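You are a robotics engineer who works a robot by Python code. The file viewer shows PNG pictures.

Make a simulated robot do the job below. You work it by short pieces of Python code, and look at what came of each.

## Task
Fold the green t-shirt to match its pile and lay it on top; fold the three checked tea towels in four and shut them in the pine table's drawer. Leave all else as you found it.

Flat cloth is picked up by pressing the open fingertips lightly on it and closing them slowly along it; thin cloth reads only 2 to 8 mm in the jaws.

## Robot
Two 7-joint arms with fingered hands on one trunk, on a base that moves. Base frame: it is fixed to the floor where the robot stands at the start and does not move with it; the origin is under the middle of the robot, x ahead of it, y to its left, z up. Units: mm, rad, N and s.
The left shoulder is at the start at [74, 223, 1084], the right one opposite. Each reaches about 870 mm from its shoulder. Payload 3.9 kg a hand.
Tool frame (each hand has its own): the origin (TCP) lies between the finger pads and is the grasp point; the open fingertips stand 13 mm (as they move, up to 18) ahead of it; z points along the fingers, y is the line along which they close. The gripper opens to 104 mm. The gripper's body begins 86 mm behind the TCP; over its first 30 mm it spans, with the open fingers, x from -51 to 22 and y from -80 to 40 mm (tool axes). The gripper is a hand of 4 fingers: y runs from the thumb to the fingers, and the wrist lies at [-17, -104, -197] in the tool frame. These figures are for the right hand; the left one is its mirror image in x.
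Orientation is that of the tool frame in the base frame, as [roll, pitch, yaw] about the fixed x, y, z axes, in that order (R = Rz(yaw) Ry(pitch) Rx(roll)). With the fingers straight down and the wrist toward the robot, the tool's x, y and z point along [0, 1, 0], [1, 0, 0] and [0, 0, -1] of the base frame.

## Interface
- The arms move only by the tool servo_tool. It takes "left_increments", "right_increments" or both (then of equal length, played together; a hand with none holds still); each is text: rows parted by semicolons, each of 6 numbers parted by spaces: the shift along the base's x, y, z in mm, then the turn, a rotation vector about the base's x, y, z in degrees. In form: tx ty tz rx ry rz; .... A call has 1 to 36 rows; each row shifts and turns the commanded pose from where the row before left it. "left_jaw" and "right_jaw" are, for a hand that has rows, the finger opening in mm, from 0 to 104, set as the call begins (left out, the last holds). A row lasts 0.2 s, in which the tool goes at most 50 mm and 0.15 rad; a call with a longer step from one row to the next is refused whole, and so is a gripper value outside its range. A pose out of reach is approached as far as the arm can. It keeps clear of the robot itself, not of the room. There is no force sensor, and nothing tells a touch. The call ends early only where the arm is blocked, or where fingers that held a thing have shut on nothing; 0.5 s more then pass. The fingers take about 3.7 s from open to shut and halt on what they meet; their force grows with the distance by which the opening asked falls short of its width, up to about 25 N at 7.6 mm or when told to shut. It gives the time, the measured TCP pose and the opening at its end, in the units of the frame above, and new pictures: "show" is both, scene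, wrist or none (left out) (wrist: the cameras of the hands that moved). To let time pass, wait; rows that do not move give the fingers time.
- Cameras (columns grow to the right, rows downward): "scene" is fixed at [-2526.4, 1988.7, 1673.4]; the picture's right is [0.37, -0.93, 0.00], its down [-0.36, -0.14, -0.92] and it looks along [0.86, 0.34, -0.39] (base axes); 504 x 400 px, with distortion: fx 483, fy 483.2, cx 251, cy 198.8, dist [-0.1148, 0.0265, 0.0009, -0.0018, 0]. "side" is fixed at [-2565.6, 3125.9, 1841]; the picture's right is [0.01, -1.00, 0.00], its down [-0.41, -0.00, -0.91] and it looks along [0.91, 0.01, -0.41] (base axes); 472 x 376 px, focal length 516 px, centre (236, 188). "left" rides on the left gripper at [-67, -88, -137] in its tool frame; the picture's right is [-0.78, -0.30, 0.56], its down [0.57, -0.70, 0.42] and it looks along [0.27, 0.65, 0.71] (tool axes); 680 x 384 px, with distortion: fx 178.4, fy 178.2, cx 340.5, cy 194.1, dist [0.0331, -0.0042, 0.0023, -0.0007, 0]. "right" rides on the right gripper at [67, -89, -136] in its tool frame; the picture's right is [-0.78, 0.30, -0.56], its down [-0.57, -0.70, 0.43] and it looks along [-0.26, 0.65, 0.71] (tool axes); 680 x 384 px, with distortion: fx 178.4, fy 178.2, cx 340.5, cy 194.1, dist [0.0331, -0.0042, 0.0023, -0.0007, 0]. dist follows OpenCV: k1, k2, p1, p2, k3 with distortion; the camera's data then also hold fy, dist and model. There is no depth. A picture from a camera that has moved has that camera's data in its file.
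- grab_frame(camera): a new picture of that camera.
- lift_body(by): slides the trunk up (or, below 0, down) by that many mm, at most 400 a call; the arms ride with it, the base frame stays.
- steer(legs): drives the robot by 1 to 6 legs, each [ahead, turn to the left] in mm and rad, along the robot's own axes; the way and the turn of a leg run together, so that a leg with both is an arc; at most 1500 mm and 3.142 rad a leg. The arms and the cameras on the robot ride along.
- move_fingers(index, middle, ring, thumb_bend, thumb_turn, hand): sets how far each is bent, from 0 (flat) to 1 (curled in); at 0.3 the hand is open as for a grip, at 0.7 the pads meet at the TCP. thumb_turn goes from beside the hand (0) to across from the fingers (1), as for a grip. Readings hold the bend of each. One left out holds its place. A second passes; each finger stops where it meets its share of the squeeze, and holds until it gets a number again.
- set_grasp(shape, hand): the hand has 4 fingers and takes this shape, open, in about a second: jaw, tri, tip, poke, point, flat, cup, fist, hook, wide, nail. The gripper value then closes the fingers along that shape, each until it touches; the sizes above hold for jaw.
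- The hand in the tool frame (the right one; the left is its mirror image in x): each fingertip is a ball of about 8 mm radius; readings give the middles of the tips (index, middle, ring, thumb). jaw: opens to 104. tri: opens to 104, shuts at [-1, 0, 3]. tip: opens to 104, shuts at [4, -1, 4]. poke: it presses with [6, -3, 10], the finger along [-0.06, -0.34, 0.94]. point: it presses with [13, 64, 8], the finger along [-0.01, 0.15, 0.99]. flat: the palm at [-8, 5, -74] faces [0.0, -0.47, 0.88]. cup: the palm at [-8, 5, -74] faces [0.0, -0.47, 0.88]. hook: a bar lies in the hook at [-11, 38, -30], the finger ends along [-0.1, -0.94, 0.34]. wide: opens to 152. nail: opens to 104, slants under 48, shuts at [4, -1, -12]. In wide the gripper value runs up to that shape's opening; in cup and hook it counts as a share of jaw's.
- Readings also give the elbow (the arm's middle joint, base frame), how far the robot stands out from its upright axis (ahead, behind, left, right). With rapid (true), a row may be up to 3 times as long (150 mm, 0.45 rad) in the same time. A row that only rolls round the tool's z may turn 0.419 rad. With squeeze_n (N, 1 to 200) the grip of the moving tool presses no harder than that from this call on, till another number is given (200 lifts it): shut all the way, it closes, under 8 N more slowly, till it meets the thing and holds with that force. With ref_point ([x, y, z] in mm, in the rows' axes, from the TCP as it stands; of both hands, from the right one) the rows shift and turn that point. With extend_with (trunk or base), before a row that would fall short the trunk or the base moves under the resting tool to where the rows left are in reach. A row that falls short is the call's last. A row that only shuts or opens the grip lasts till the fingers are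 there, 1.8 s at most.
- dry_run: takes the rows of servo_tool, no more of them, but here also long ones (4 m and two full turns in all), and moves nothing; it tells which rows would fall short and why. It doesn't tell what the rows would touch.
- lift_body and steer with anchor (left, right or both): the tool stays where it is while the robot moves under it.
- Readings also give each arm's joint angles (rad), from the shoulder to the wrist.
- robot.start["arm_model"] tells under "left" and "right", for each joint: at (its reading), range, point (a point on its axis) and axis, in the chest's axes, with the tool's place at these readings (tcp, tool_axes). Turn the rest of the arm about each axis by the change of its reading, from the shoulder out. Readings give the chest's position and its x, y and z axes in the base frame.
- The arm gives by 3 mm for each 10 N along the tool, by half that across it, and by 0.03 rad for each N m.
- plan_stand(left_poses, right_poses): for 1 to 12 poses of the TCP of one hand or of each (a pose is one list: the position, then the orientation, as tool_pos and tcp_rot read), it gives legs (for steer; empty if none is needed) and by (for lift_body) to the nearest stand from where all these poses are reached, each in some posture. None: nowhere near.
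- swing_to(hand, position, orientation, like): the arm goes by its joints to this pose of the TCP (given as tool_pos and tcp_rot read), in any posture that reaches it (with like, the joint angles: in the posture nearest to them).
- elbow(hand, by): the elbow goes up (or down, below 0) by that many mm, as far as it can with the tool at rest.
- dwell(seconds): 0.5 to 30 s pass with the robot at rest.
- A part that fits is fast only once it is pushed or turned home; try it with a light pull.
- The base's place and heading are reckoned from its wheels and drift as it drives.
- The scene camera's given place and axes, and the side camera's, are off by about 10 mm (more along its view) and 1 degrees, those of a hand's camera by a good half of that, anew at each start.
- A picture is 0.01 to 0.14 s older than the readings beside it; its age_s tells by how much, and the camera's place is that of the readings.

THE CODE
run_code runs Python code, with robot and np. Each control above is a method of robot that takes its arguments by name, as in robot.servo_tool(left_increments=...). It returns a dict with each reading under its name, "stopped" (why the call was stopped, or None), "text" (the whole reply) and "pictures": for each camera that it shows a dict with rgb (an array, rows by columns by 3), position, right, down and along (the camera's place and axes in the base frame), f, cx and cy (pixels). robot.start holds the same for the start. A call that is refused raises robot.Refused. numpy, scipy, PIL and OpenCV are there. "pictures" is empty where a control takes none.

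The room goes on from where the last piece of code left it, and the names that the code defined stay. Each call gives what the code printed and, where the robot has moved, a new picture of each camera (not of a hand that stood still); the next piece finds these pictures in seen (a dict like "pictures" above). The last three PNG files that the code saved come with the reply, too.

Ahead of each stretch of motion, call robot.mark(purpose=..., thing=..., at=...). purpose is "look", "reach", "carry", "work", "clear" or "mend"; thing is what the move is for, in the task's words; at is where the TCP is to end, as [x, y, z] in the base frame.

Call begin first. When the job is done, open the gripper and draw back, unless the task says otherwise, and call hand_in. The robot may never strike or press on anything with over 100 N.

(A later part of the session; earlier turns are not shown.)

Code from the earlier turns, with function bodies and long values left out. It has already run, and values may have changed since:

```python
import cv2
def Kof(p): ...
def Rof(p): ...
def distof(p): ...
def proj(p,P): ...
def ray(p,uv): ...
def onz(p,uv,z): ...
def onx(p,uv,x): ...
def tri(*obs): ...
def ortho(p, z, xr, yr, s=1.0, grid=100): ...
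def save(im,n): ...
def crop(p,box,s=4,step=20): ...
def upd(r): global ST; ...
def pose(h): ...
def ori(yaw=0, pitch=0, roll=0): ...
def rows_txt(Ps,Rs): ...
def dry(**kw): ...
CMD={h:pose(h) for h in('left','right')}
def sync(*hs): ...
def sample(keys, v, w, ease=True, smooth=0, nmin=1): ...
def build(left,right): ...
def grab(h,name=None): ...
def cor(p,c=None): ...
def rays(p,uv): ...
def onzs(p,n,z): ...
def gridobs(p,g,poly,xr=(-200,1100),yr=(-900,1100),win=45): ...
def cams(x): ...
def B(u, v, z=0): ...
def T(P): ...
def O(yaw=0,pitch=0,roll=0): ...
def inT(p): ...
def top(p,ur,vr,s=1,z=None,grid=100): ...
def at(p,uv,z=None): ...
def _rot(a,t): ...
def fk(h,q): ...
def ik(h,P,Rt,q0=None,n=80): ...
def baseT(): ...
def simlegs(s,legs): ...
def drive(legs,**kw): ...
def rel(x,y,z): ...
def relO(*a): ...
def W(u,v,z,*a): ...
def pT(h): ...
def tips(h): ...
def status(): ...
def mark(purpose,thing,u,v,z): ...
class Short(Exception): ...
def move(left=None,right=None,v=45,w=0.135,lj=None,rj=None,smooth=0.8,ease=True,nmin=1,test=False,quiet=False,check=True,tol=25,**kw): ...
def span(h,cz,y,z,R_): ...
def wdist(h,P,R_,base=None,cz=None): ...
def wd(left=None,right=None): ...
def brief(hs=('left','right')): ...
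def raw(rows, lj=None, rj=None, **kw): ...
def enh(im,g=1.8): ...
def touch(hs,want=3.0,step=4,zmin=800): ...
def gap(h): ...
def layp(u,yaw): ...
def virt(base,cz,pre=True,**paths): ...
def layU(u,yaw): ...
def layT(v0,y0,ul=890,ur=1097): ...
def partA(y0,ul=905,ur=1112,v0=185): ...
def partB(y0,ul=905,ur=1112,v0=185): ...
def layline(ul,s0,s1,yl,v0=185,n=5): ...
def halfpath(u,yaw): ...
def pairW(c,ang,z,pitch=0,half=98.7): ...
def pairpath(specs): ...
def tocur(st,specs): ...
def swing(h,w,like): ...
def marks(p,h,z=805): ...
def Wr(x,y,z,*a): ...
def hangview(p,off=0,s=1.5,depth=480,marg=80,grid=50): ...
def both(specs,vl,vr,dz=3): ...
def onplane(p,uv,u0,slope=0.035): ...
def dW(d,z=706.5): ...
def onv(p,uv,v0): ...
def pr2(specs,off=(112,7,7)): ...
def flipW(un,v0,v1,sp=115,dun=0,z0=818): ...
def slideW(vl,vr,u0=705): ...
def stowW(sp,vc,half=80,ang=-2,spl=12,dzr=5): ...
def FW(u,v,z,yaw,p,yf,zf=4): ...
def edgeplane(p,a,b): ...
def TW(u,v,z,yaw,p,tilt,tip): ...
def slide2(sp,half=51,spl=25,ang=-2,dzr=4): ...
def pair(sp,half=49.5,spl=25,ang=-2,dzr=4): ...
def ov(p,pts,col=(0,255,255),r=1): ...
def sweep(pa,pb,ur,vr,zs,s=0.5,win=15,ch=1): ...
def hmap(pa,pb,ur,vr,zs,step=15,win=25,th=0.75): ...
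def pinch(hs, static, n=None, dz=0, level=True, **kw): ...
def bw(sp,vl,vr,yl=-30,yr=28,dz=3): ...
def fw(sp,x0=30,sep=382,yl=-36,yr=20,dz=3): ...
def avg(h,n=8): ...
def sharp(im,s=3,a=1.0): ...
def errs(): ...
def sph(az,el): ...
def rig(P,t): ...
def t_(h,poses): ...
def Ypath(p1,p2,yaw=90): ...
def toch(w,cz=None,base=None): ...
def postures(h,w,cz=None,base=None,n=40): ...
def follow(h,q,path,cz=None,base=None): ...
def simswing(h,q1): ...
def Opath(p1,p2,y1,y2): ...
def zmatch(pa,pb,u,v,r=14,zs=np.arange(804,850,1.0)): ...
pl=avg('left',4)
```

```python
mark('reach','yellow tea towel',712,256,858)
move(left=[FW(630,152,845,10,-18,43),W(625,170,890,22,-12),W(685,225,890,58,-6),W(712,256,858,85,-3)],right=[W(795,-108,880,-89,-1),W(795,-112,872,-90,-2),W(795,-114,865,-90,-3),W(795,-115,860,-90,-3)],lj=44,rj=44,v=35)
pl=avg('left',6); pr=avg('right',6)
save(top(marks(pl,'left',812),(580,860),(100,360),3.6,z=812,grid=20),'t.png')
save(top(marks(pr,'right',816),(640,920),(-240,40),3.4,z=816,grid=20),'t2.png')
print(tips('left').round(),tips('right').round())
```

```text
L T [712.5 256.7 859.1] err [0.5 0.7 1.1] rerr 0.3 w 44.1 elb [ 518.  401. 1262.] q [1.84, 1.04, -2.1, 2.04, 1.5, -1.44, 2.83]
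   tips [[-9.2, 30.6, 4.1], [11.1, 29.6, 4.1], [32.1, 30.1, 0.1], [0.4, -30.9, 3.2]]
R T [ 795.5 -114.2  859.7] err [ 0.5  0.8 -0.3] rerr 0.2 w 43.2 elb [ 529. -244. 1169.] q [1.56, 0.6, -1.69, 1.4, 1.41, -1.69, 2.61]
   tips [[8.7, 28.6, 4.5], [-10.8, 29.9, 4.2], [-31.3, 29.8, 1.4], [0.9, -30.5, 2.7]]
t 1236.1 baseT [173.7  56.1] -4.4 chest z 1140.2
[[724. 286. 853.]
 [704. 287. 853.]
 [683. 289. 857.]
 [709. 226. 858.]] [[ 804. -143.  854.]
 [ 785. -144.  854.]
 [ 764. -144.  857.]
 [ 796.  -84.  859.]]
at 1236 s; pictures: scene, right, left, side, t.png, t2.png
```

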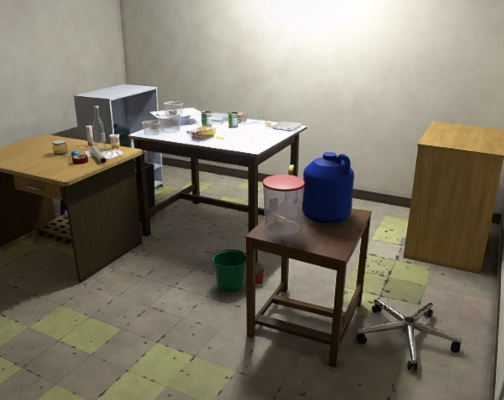

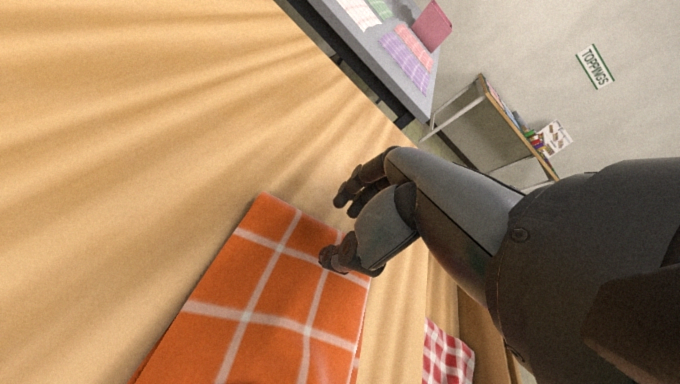

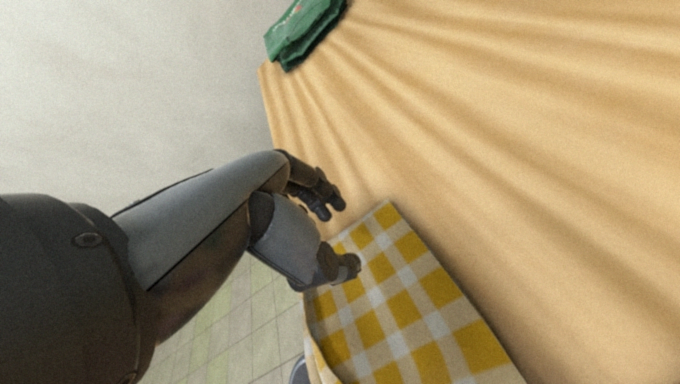

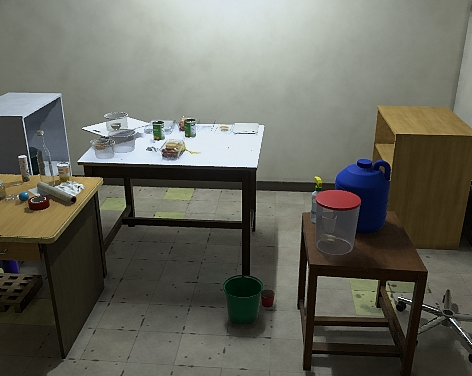

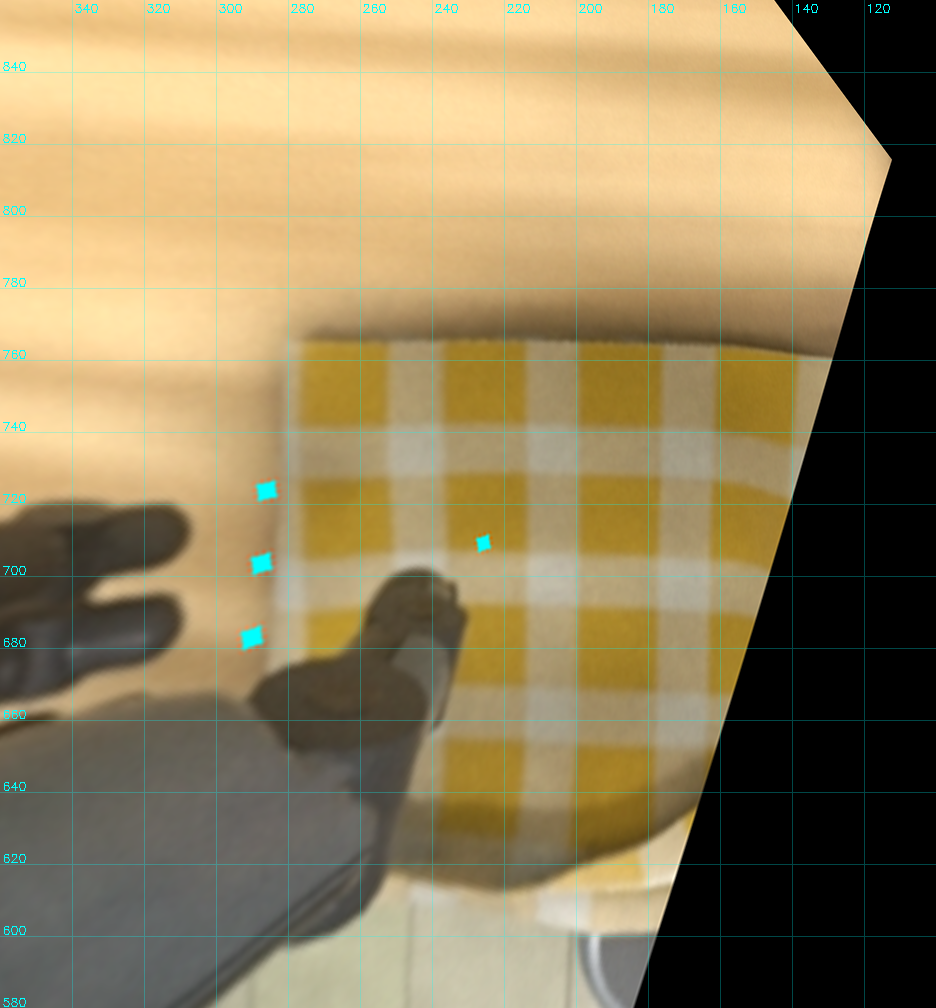

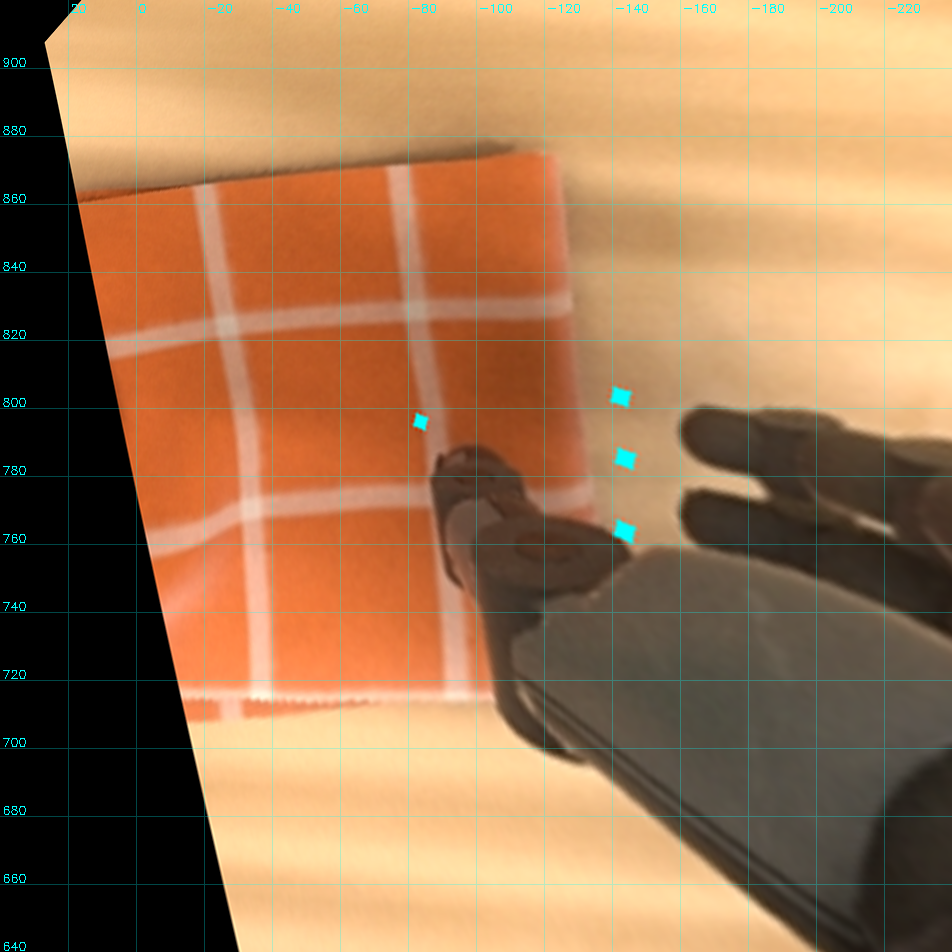

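```python
mark('reach','yellow and orange tea towels',692,264,813)
move(left=[W(695,264,838,87,-1),W(692,264,820,87,0)],right=[W(796,-113,842,-86,-1),W(796,-112,825,-85,0)],v=20,quiet=True)
touch(['left','right'],want=4.6)
print(tips('left').round(1),tips('right').round(1))
pinch(['left','right'],'thumb')
pl=avg('left',4); pr=avg('right',4)
save(crop(dict(pl,rgb=enh(pl['rgb'],0.8)),(260,150,460,350),5),'l.png')
save(crop(dict(pr,rgb=enh(pr['rgb'],0.7)),(200,150,400,350),5),'r.png')
```

```text
L cmd z 808.0 err [0.2 0.6 3.6] rot [-0.2 -0.1 -0.1] w 44.1 tips [[-9.2, 30.6, 4.1], [11.1, 29.6, 4.1], [32.1, 30.1, 0.1], [0.4, -31.4, 1.8]] [0.53, 0.53, 0.53, 0.52, 1.0]
R cmd z 815.1 err [1.  0.2 4.9] rot [ 0.4 -0.6 -0.2] w 44.1 tips [[8.7, 28.6, 4.5], [-10.8, 29.9, 4.2], [-31.3, 29.8, 1.4], [0.0, -30.6, 2.4]] [0.53, 0.53, 0.53, 0.53, 1.0]
[[703.1 294.6 807.4]
 [682.8 294.7 807.4]
 [661.8 296.4 811.3]
 [690.1 233.2 809.9]] [[ 808.1 -139.5  815.4]
 [ 788.8 -142.5  815.5]
 [ 768.3 -144.1  818.1]
 [ 794.5  -81.3  817.8]]
L cmd z 808.0 err [0.4 1.  4.6] rot [-0.1 -0.1 -0.1] w 0.0 tips [[-7.1, 6.6, 4.2], [11.3, 8.3, 3.9], [29.7, 4.1, 1.5], [0.9, -11.4, 3.5]] [0.68, 0.7, 0.71, 0.69, 1.0]
R cmd z 815.1 err [ 1.4 -0.7  4.7] rot [ 0.  -0.5 -0.2] w 2.6 tips [[6.9, 9.5, 4.3], [-11.2, 7.8, 5.2], [-30.5, 4.1, 1.3], [-2.8, -11.3, 2.1]] [0.68, 0.69, 0.71, 0.66, 1.0]
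gap {'left': (18.0, 19.7), 'right': (20.8, 19.1)}
at 1241 s; pictures: scene, right, left, side, l.png, r.png
```

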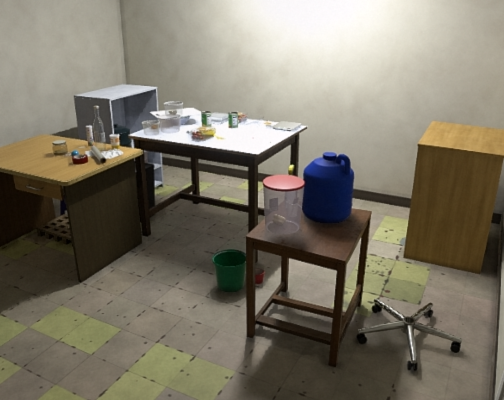

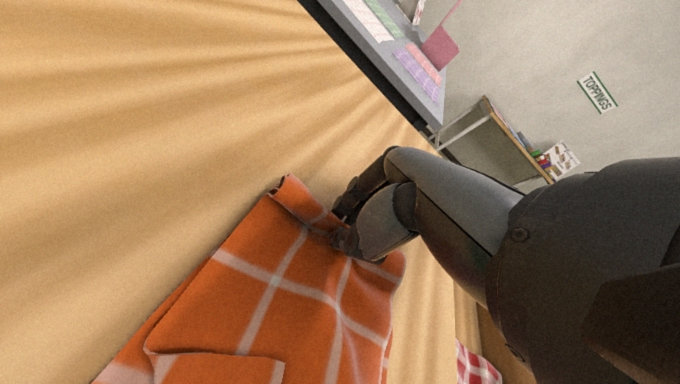

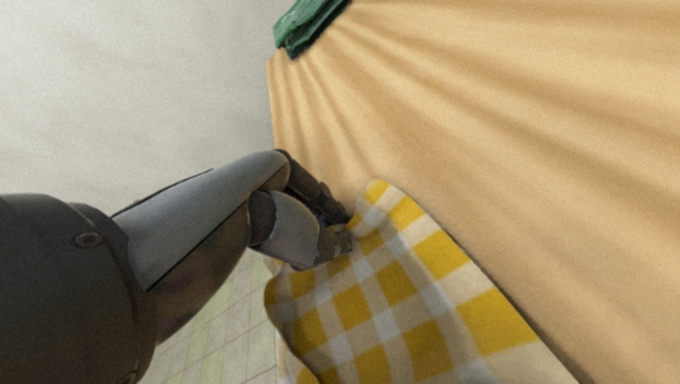

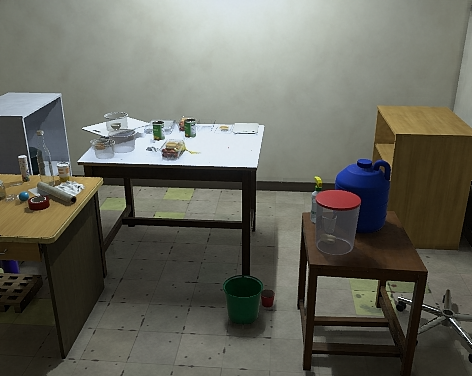

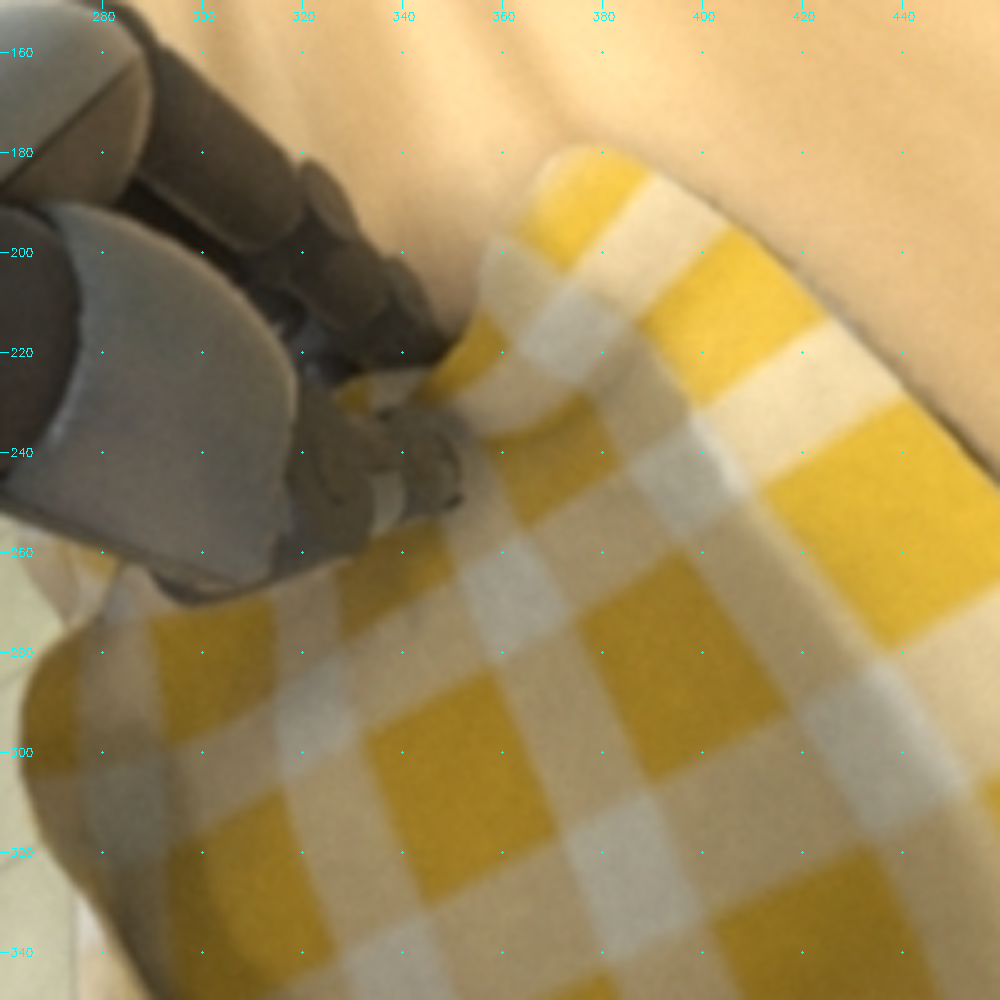

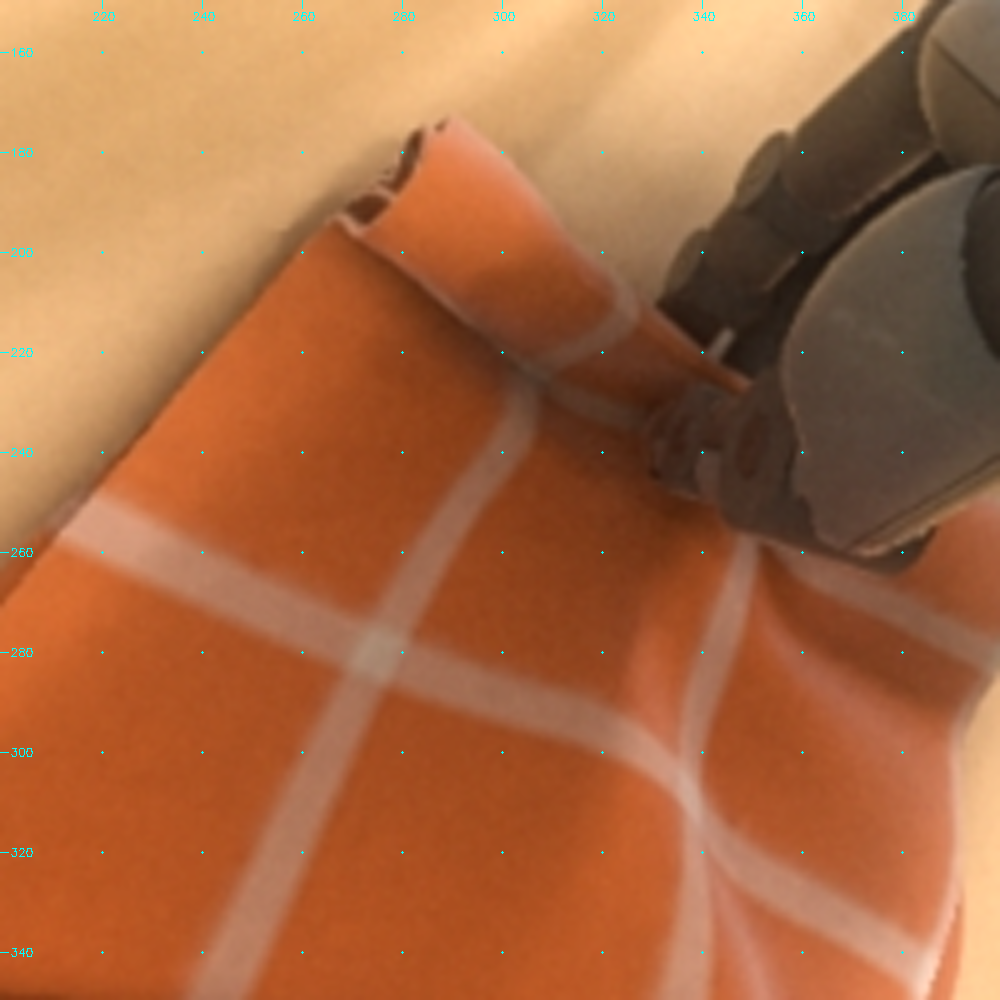

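```python
mark('carry','yellow and orange tea towels',762,155,1070)
Ll=[W(695,240,840,86,0),W(700,236,880,82,0),W(714,222,938,63,2),W(738,196,995,32,6),W(755,168,1042,2,14),W(762,156,1070,-9,22)]
Rl=[W(794,-89,845,-84,0),W(794,-85,885,-80,0),W(794,-68,943,-61,2),W(794,-30,1000,-30,6),W(794,5,1046,0,14),W(794,16,1074,9,22)]
move(left=Ll,right=Rl,v=30,w=0.11)
print(gap('left'),gap('right'))
pl=avg('left',6); pr=avg('right',6)
save(cv2.resize(enh(pl['rgb'],0.8),None,fx=2,fy=2,interpolation=cv2.INTER_CUBIC),'l.png')
save(cv2.resize(enh(pr['rgb'],0.8),None,fx=2,fy=2,interpolation=cv2.INTER_CUBIC),'r.png')
```

```text
L T [ 762.   156.5 1070.5] err [-0.   0.5  0.5] rerr 0.2 w 0.0 elb [ 412.  485. 1301.] q [2.14, 1.49, -2.15, 2.38, 0.61, -0.87, 1.71]
   tips [[-7.1, 6.6, 4.2], [11.8, 7.5, 2.8], [30.7, 1.9, 0.3], [-1.0, -9.3, 3.0]]
R T [ 795.2   16.  1073.6] err [ 1.2  0.  -0.4] rerr 0.4 w 0.0 elb [ 463. -334. 1263.] q [1.8, 1.04, -1.66, 2.08, 0.7, -0.99, 1.62]
   tips [[7.9, 9.4, 4.8], [-10.9, 6.9, 5.4], [-28.7, 0.1, -0.7], [0.1, -9.8, 2.2]]
t 1245.5 baseT [173.7  56.1] -4.4 chest z 1139.7
(15.9, 16.8) (19.2, 16.7)
at 1246 s; pictures: scene, right, left, side, l.png, r.png
```

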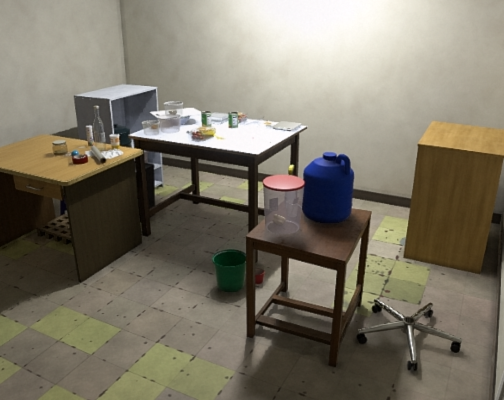

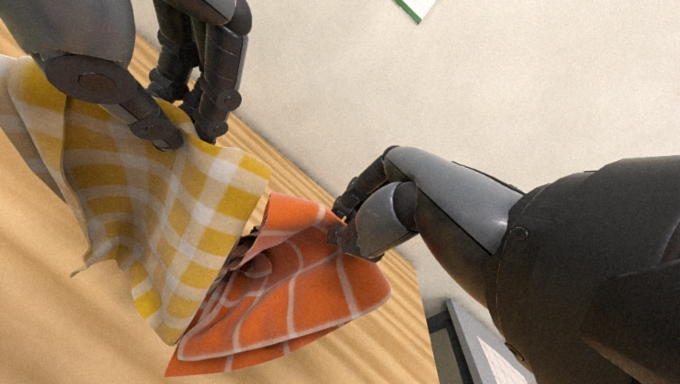

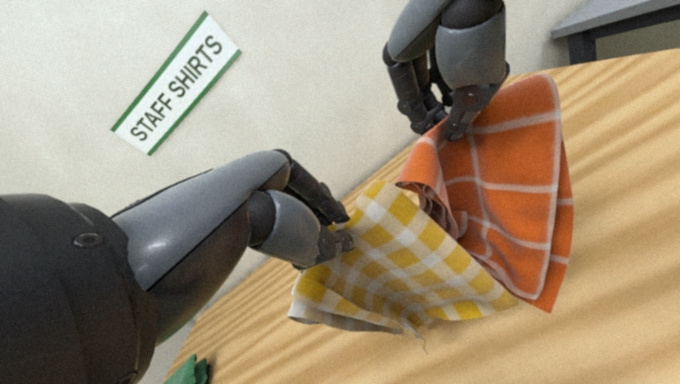

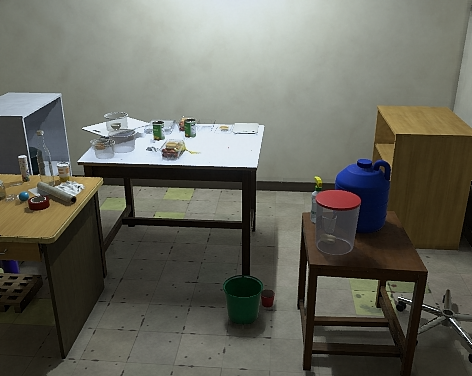

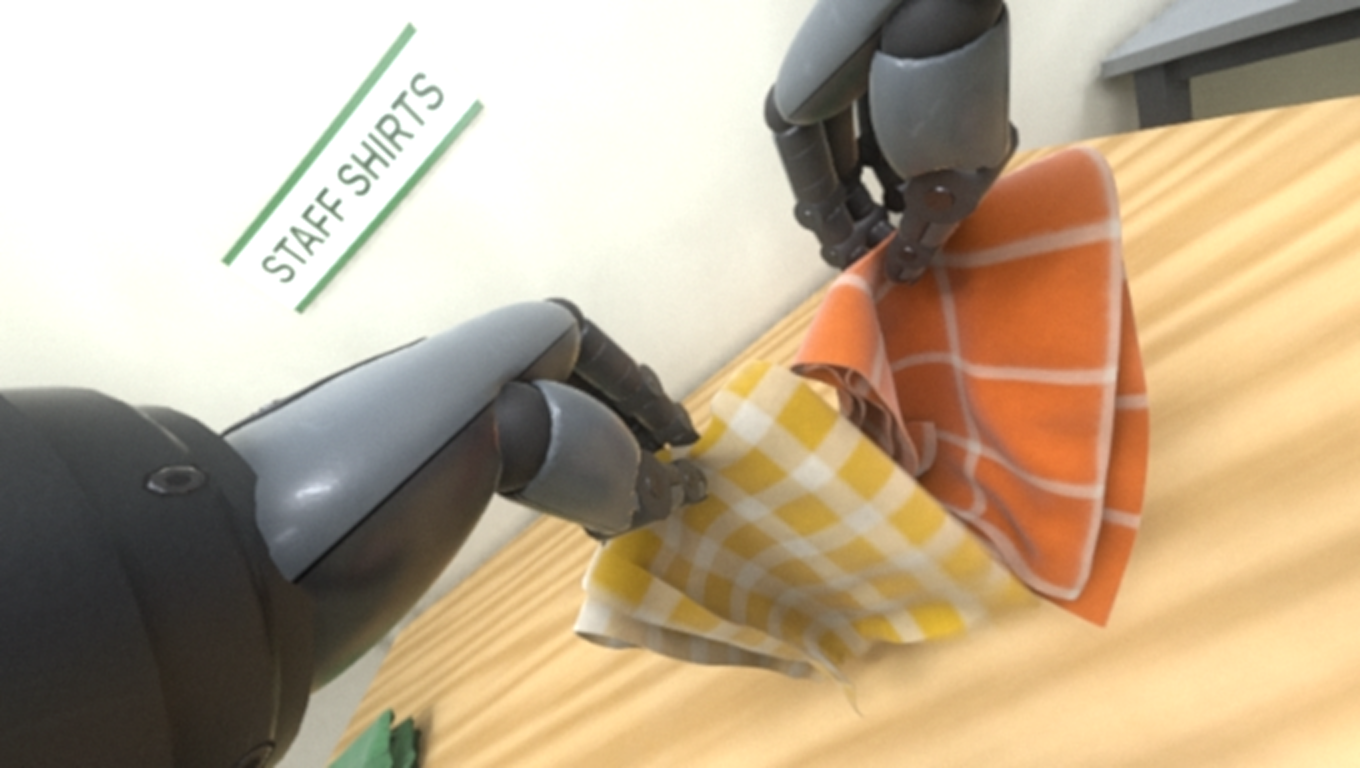

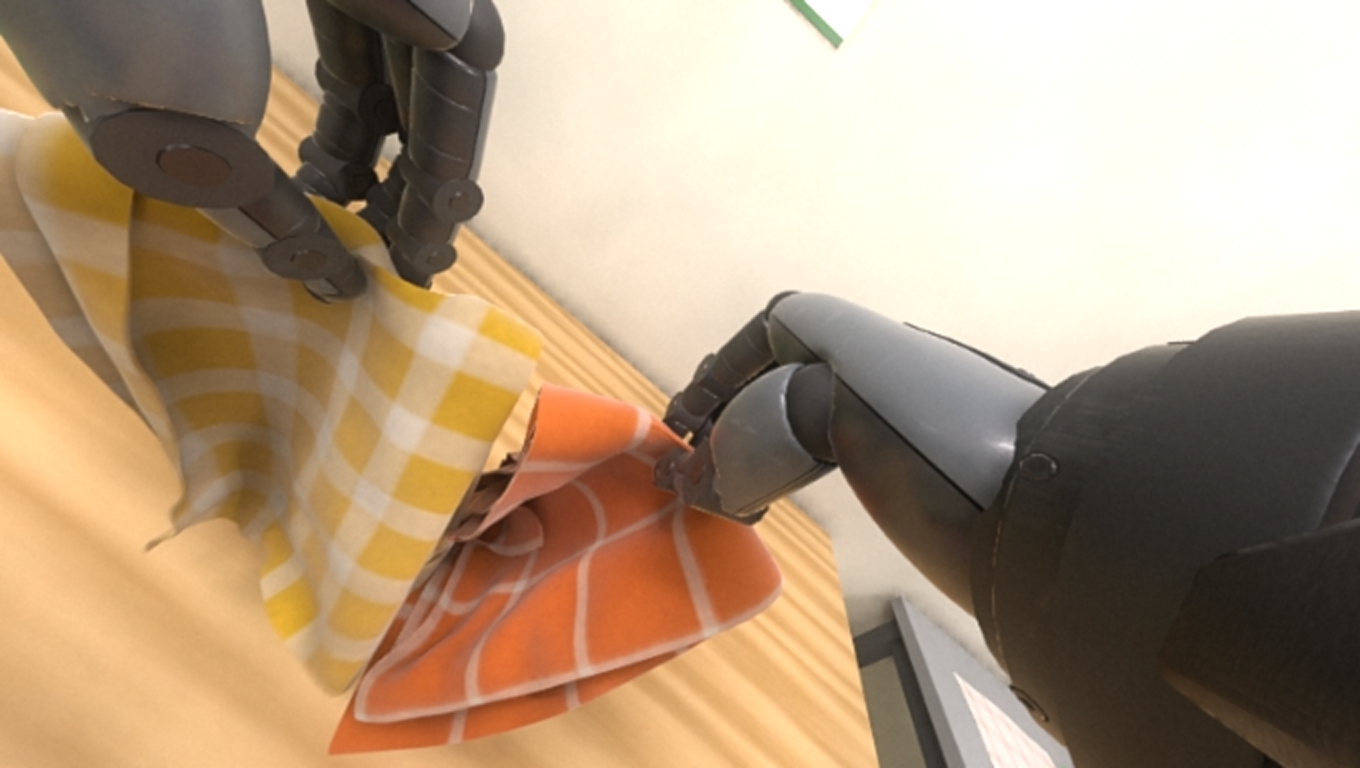

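```python
def front(p,u0,vr=(-110,280),zr=(830,1120),s=3,grid=50):
    vs=np.arange(vr[1],vr[0],-1/s); zs=np.arange(zr[1],zr[0],-1/s); V,Z=np.meshgrid(vs,zs)
    P=np.c_[np.full(V.size,u0),V.ravel(),Z.ravel()]
    uv=proj(inT(p),P).astype(np.float32)
    im=np.ascontiguousarray(cv2.remap(enh(sharp(p['rgb'],1.5),0.75),uv[:,0].reshape(V.shape),uv[:,1].reshape(V.shape),cv2.INTER_CUBIC))
    for x in range(int(np.ceil(vr[0]/grid)*grid),vr[1],grid):
        c=int((vr[1]-x)*s); cv2.line(im,(c,0),(c,10),(0,255,255),1); cv2.putText(im,str(x),(c+2,20),0,0.45,(0,160,160),1)
    for z in range(int(np.ceil(zr[0]/grid)*grid),zr[1],grid):
        r=int((zr[1]-z)*s); cv2.line(im,(0,r),(10,r),(0,255,255),1); cv2.putText(im,str(z),(12,r+4),0,0.45,(0,160,160),1)
    return im
pl=avg('left',10); pr=avg('right',10)
save(front(pl,790),'l.png'); save(front(pr,775),'r.png')
save(crop(dict(pr,rgb=enh(sharp(pr['rgb'],1.5),0.7)),(150,180,400,384),5),'r2.png')
```

```text
at 1249 s; pictures: l.png, r.png, r2.png
```

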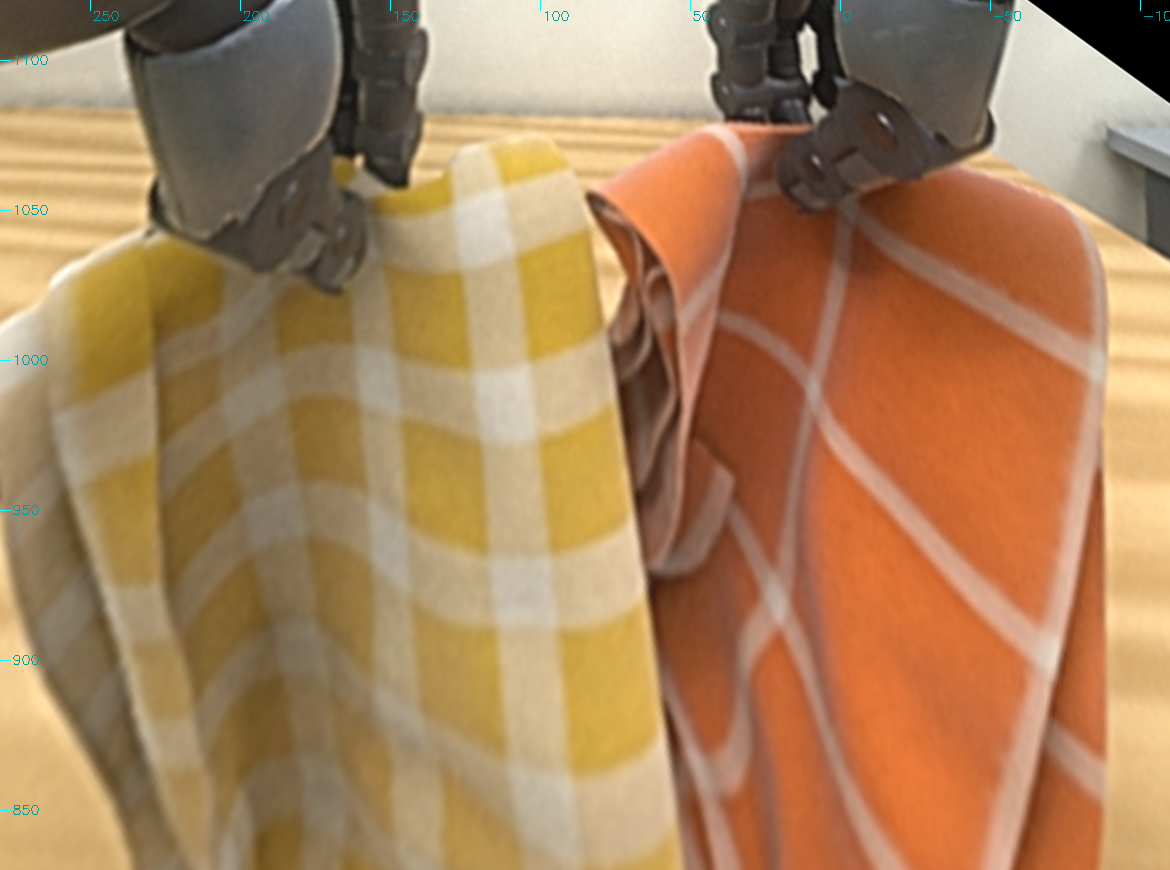

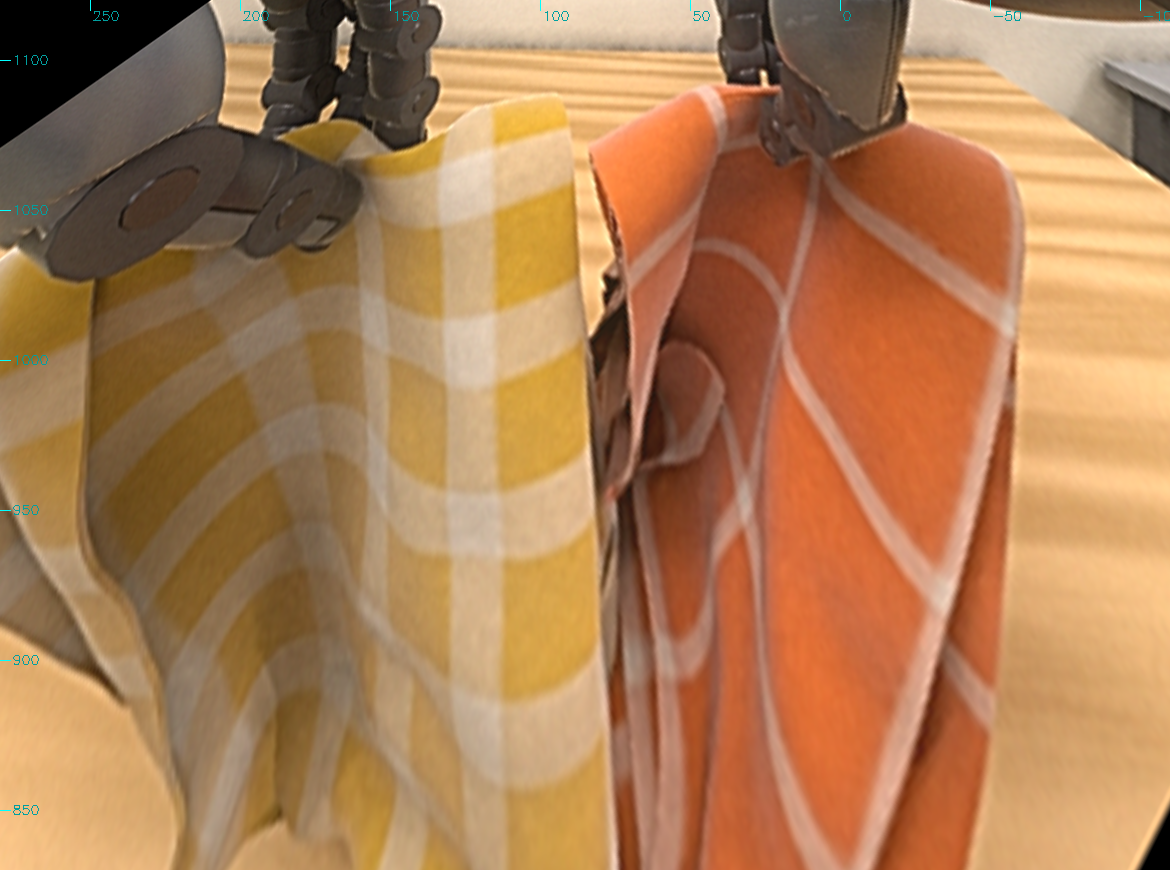

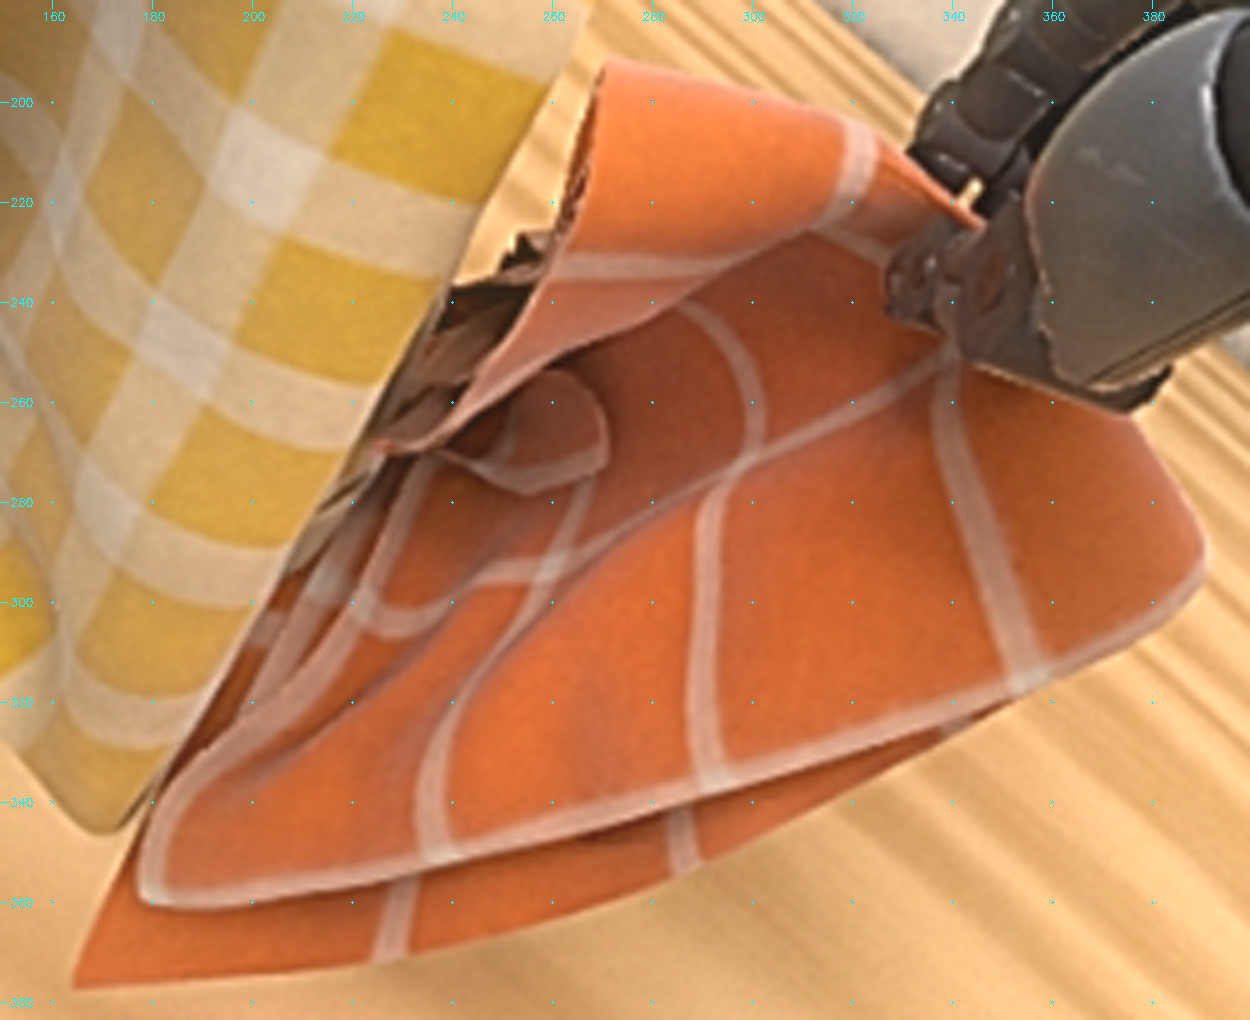

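```python
mark('work','orange tea towel',825,25,1078)
move(left=[W(735,158,1072,-6,16)],right=[W(828,22,1078,2,14)],v=25)
print(gap('left'),gap('right'))
pl=avg('left',8); pr=avg('right',8)
save(crop(dict(pl,rgb=enh(sharp(pl['rgb'],1.5),0.8)),(260,30,600,384),3),'l.png')
save(crop(dict(pr,rgb=enh(sharp(pr['rgb'],1.5),0.7)),(100,150,420,384),4),'r2.png')
```

```text
L T [ 735.   158.2 1072.1] err [-0.   0.2  0.1] rerr 0.1 w 0.0 elb [ 404.  484. 1310.] q [2.22, 1.5, -2.13, 2.44, 0.83, -0.96, 1.64]
   tips [[-7.1, 6.6, 4.2], [11.8, 7.5, 2.8], [30.7, 1.9, 0.3], [-1.0, -9.3, 3.0]]
R T [ 829.    22.2 1077. ] err [ 1.   0.2 -1. ] rerr 0.4 w 0.0 elb [ 485. -292. 1277.] q [1.87, 0.89, -1.66, 1.85, 0.99, -1.05, 1.52]
   tips [[7.9, 9.4, 4.8], [-10.9, 6.9, 5.4], [-28.7, 0.1, -0.7], [0.1, -9.8, 2.2]]
t 1250.0 baseT [173.7  56.1] -4.4 chest z 1140.0
(15.9, 16.8) (19.2, 16.7)
at 1250 s; pictures: scene, right, left, side, l.png, r2.png
```

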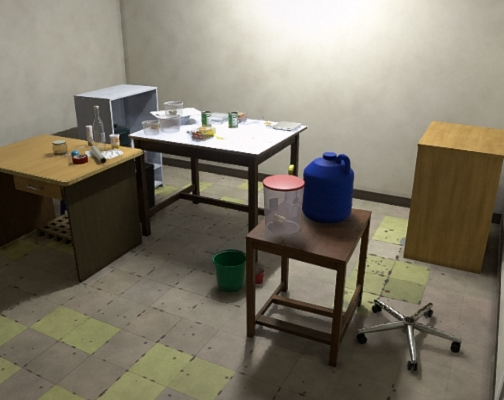

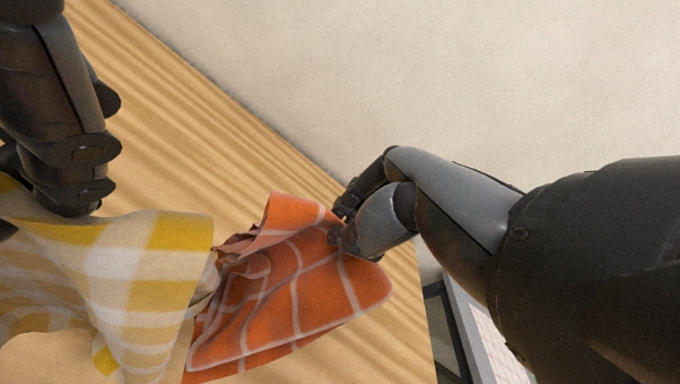

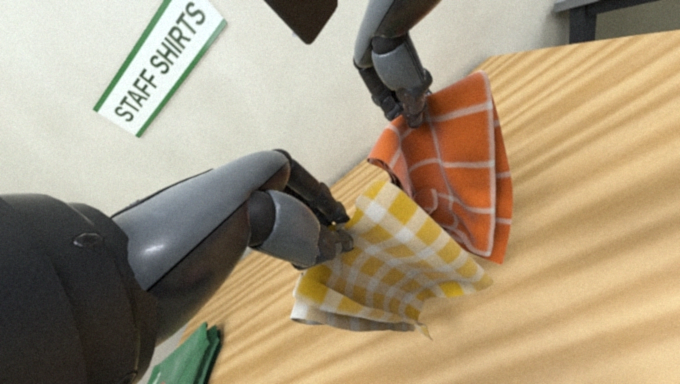

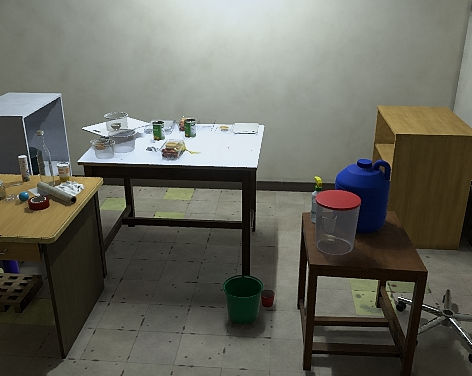

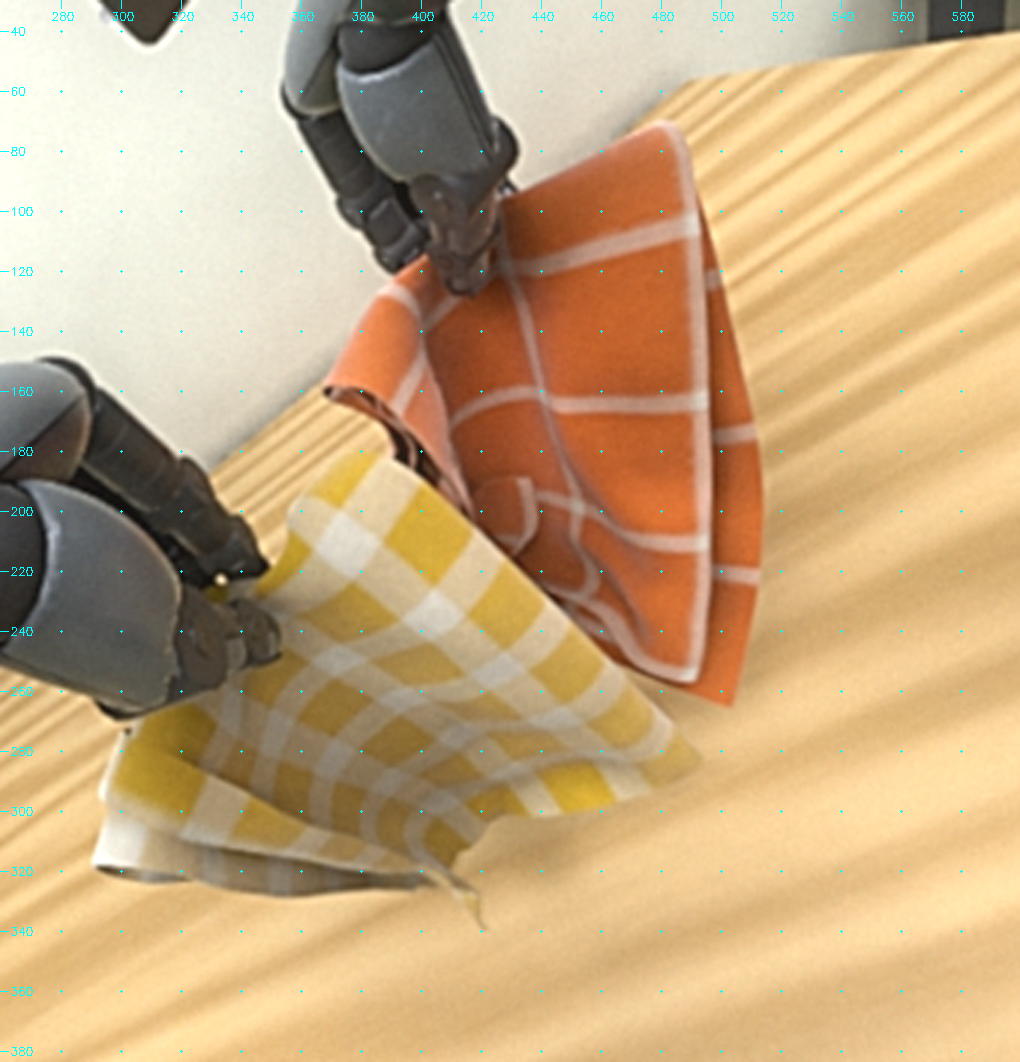

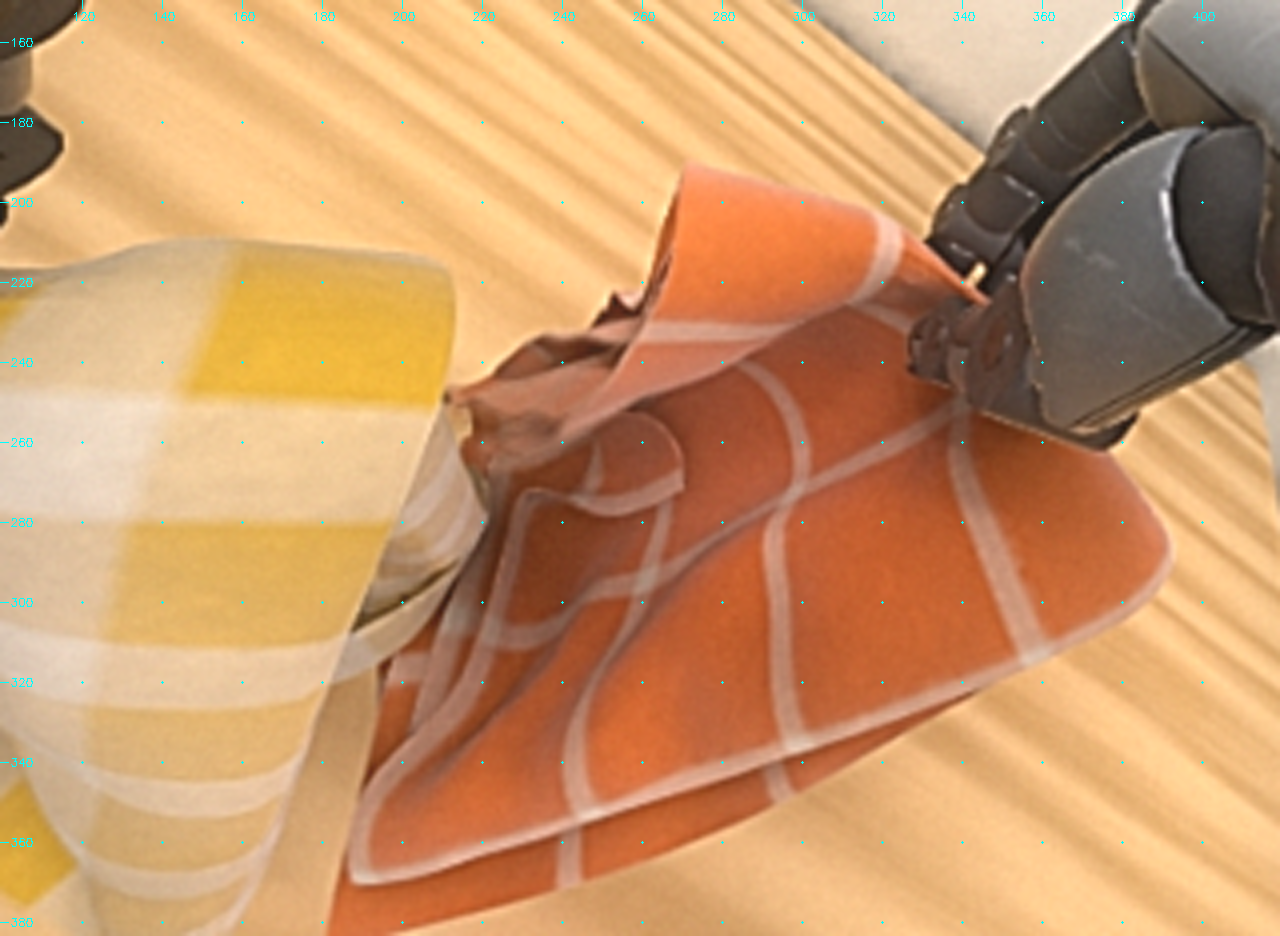

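```python
mark('work','orange tea towel',785,10,1060)
Lp=[W(675,165,1058,-6,12)]; Rp=[W(805,16,1070,0,-15),W(785,10,1060,-4,-42)]
if move(left=Lp,right=Rp,test=True):
    move(left=Lp,right=Rp,v=25)
    print(gap('left'),gap('right'))
    pl=avg('left',8); pr=avg('right',8)
    save(crop(dict(pl,rgb=enh(sharp(pl['rgb'],1.5),0.8)),(260,30,600,384),3),'l.png')
    save(crop(dict(pr,rgb=enh(sharp(pr['rgb'],1.5),0.7)),(150,100,470,384),4),'r2.png')
```

```text
9 rows: every row is in reach
L T [ 675.   165.8 1058.6] err [-0.   0.8  0.6] rerr 0.4 w 0.0 elb [455. 419. 972.] q [0.58, 0.7, -0.37, 2.51, 0.46, -1.92, 0.9]
   tips [[-7.1, 6.6, 4.2], [11.8, 7.5, 2.8], [30.7, 1.9, 0.3], [-0.5, -10.5, 2.9]]
R T [ 785.6   10.1 1059.2] err [ 0.6  0.1 -0.8] rerr 0.1 w 0.0 elb [ 527. -174. 1246.] q [1.84, 0.44, -1.45, 0.89, 1.96, -1.7, 0.82]
   tips [[6.9, 7.7, 5.2], [-10.8, 6.1, 4.7], [-28.9, -1.2, -0.7], [0.0, -10.6, 1.8]]
t 1254.4 baseT [173.7  56.1] -4.4 chest z 1140.6
(17.1, 18.0) (18.3, 16.7)
at 1255 s; pictures: scene, right, left, side, l.png, r2.png
```

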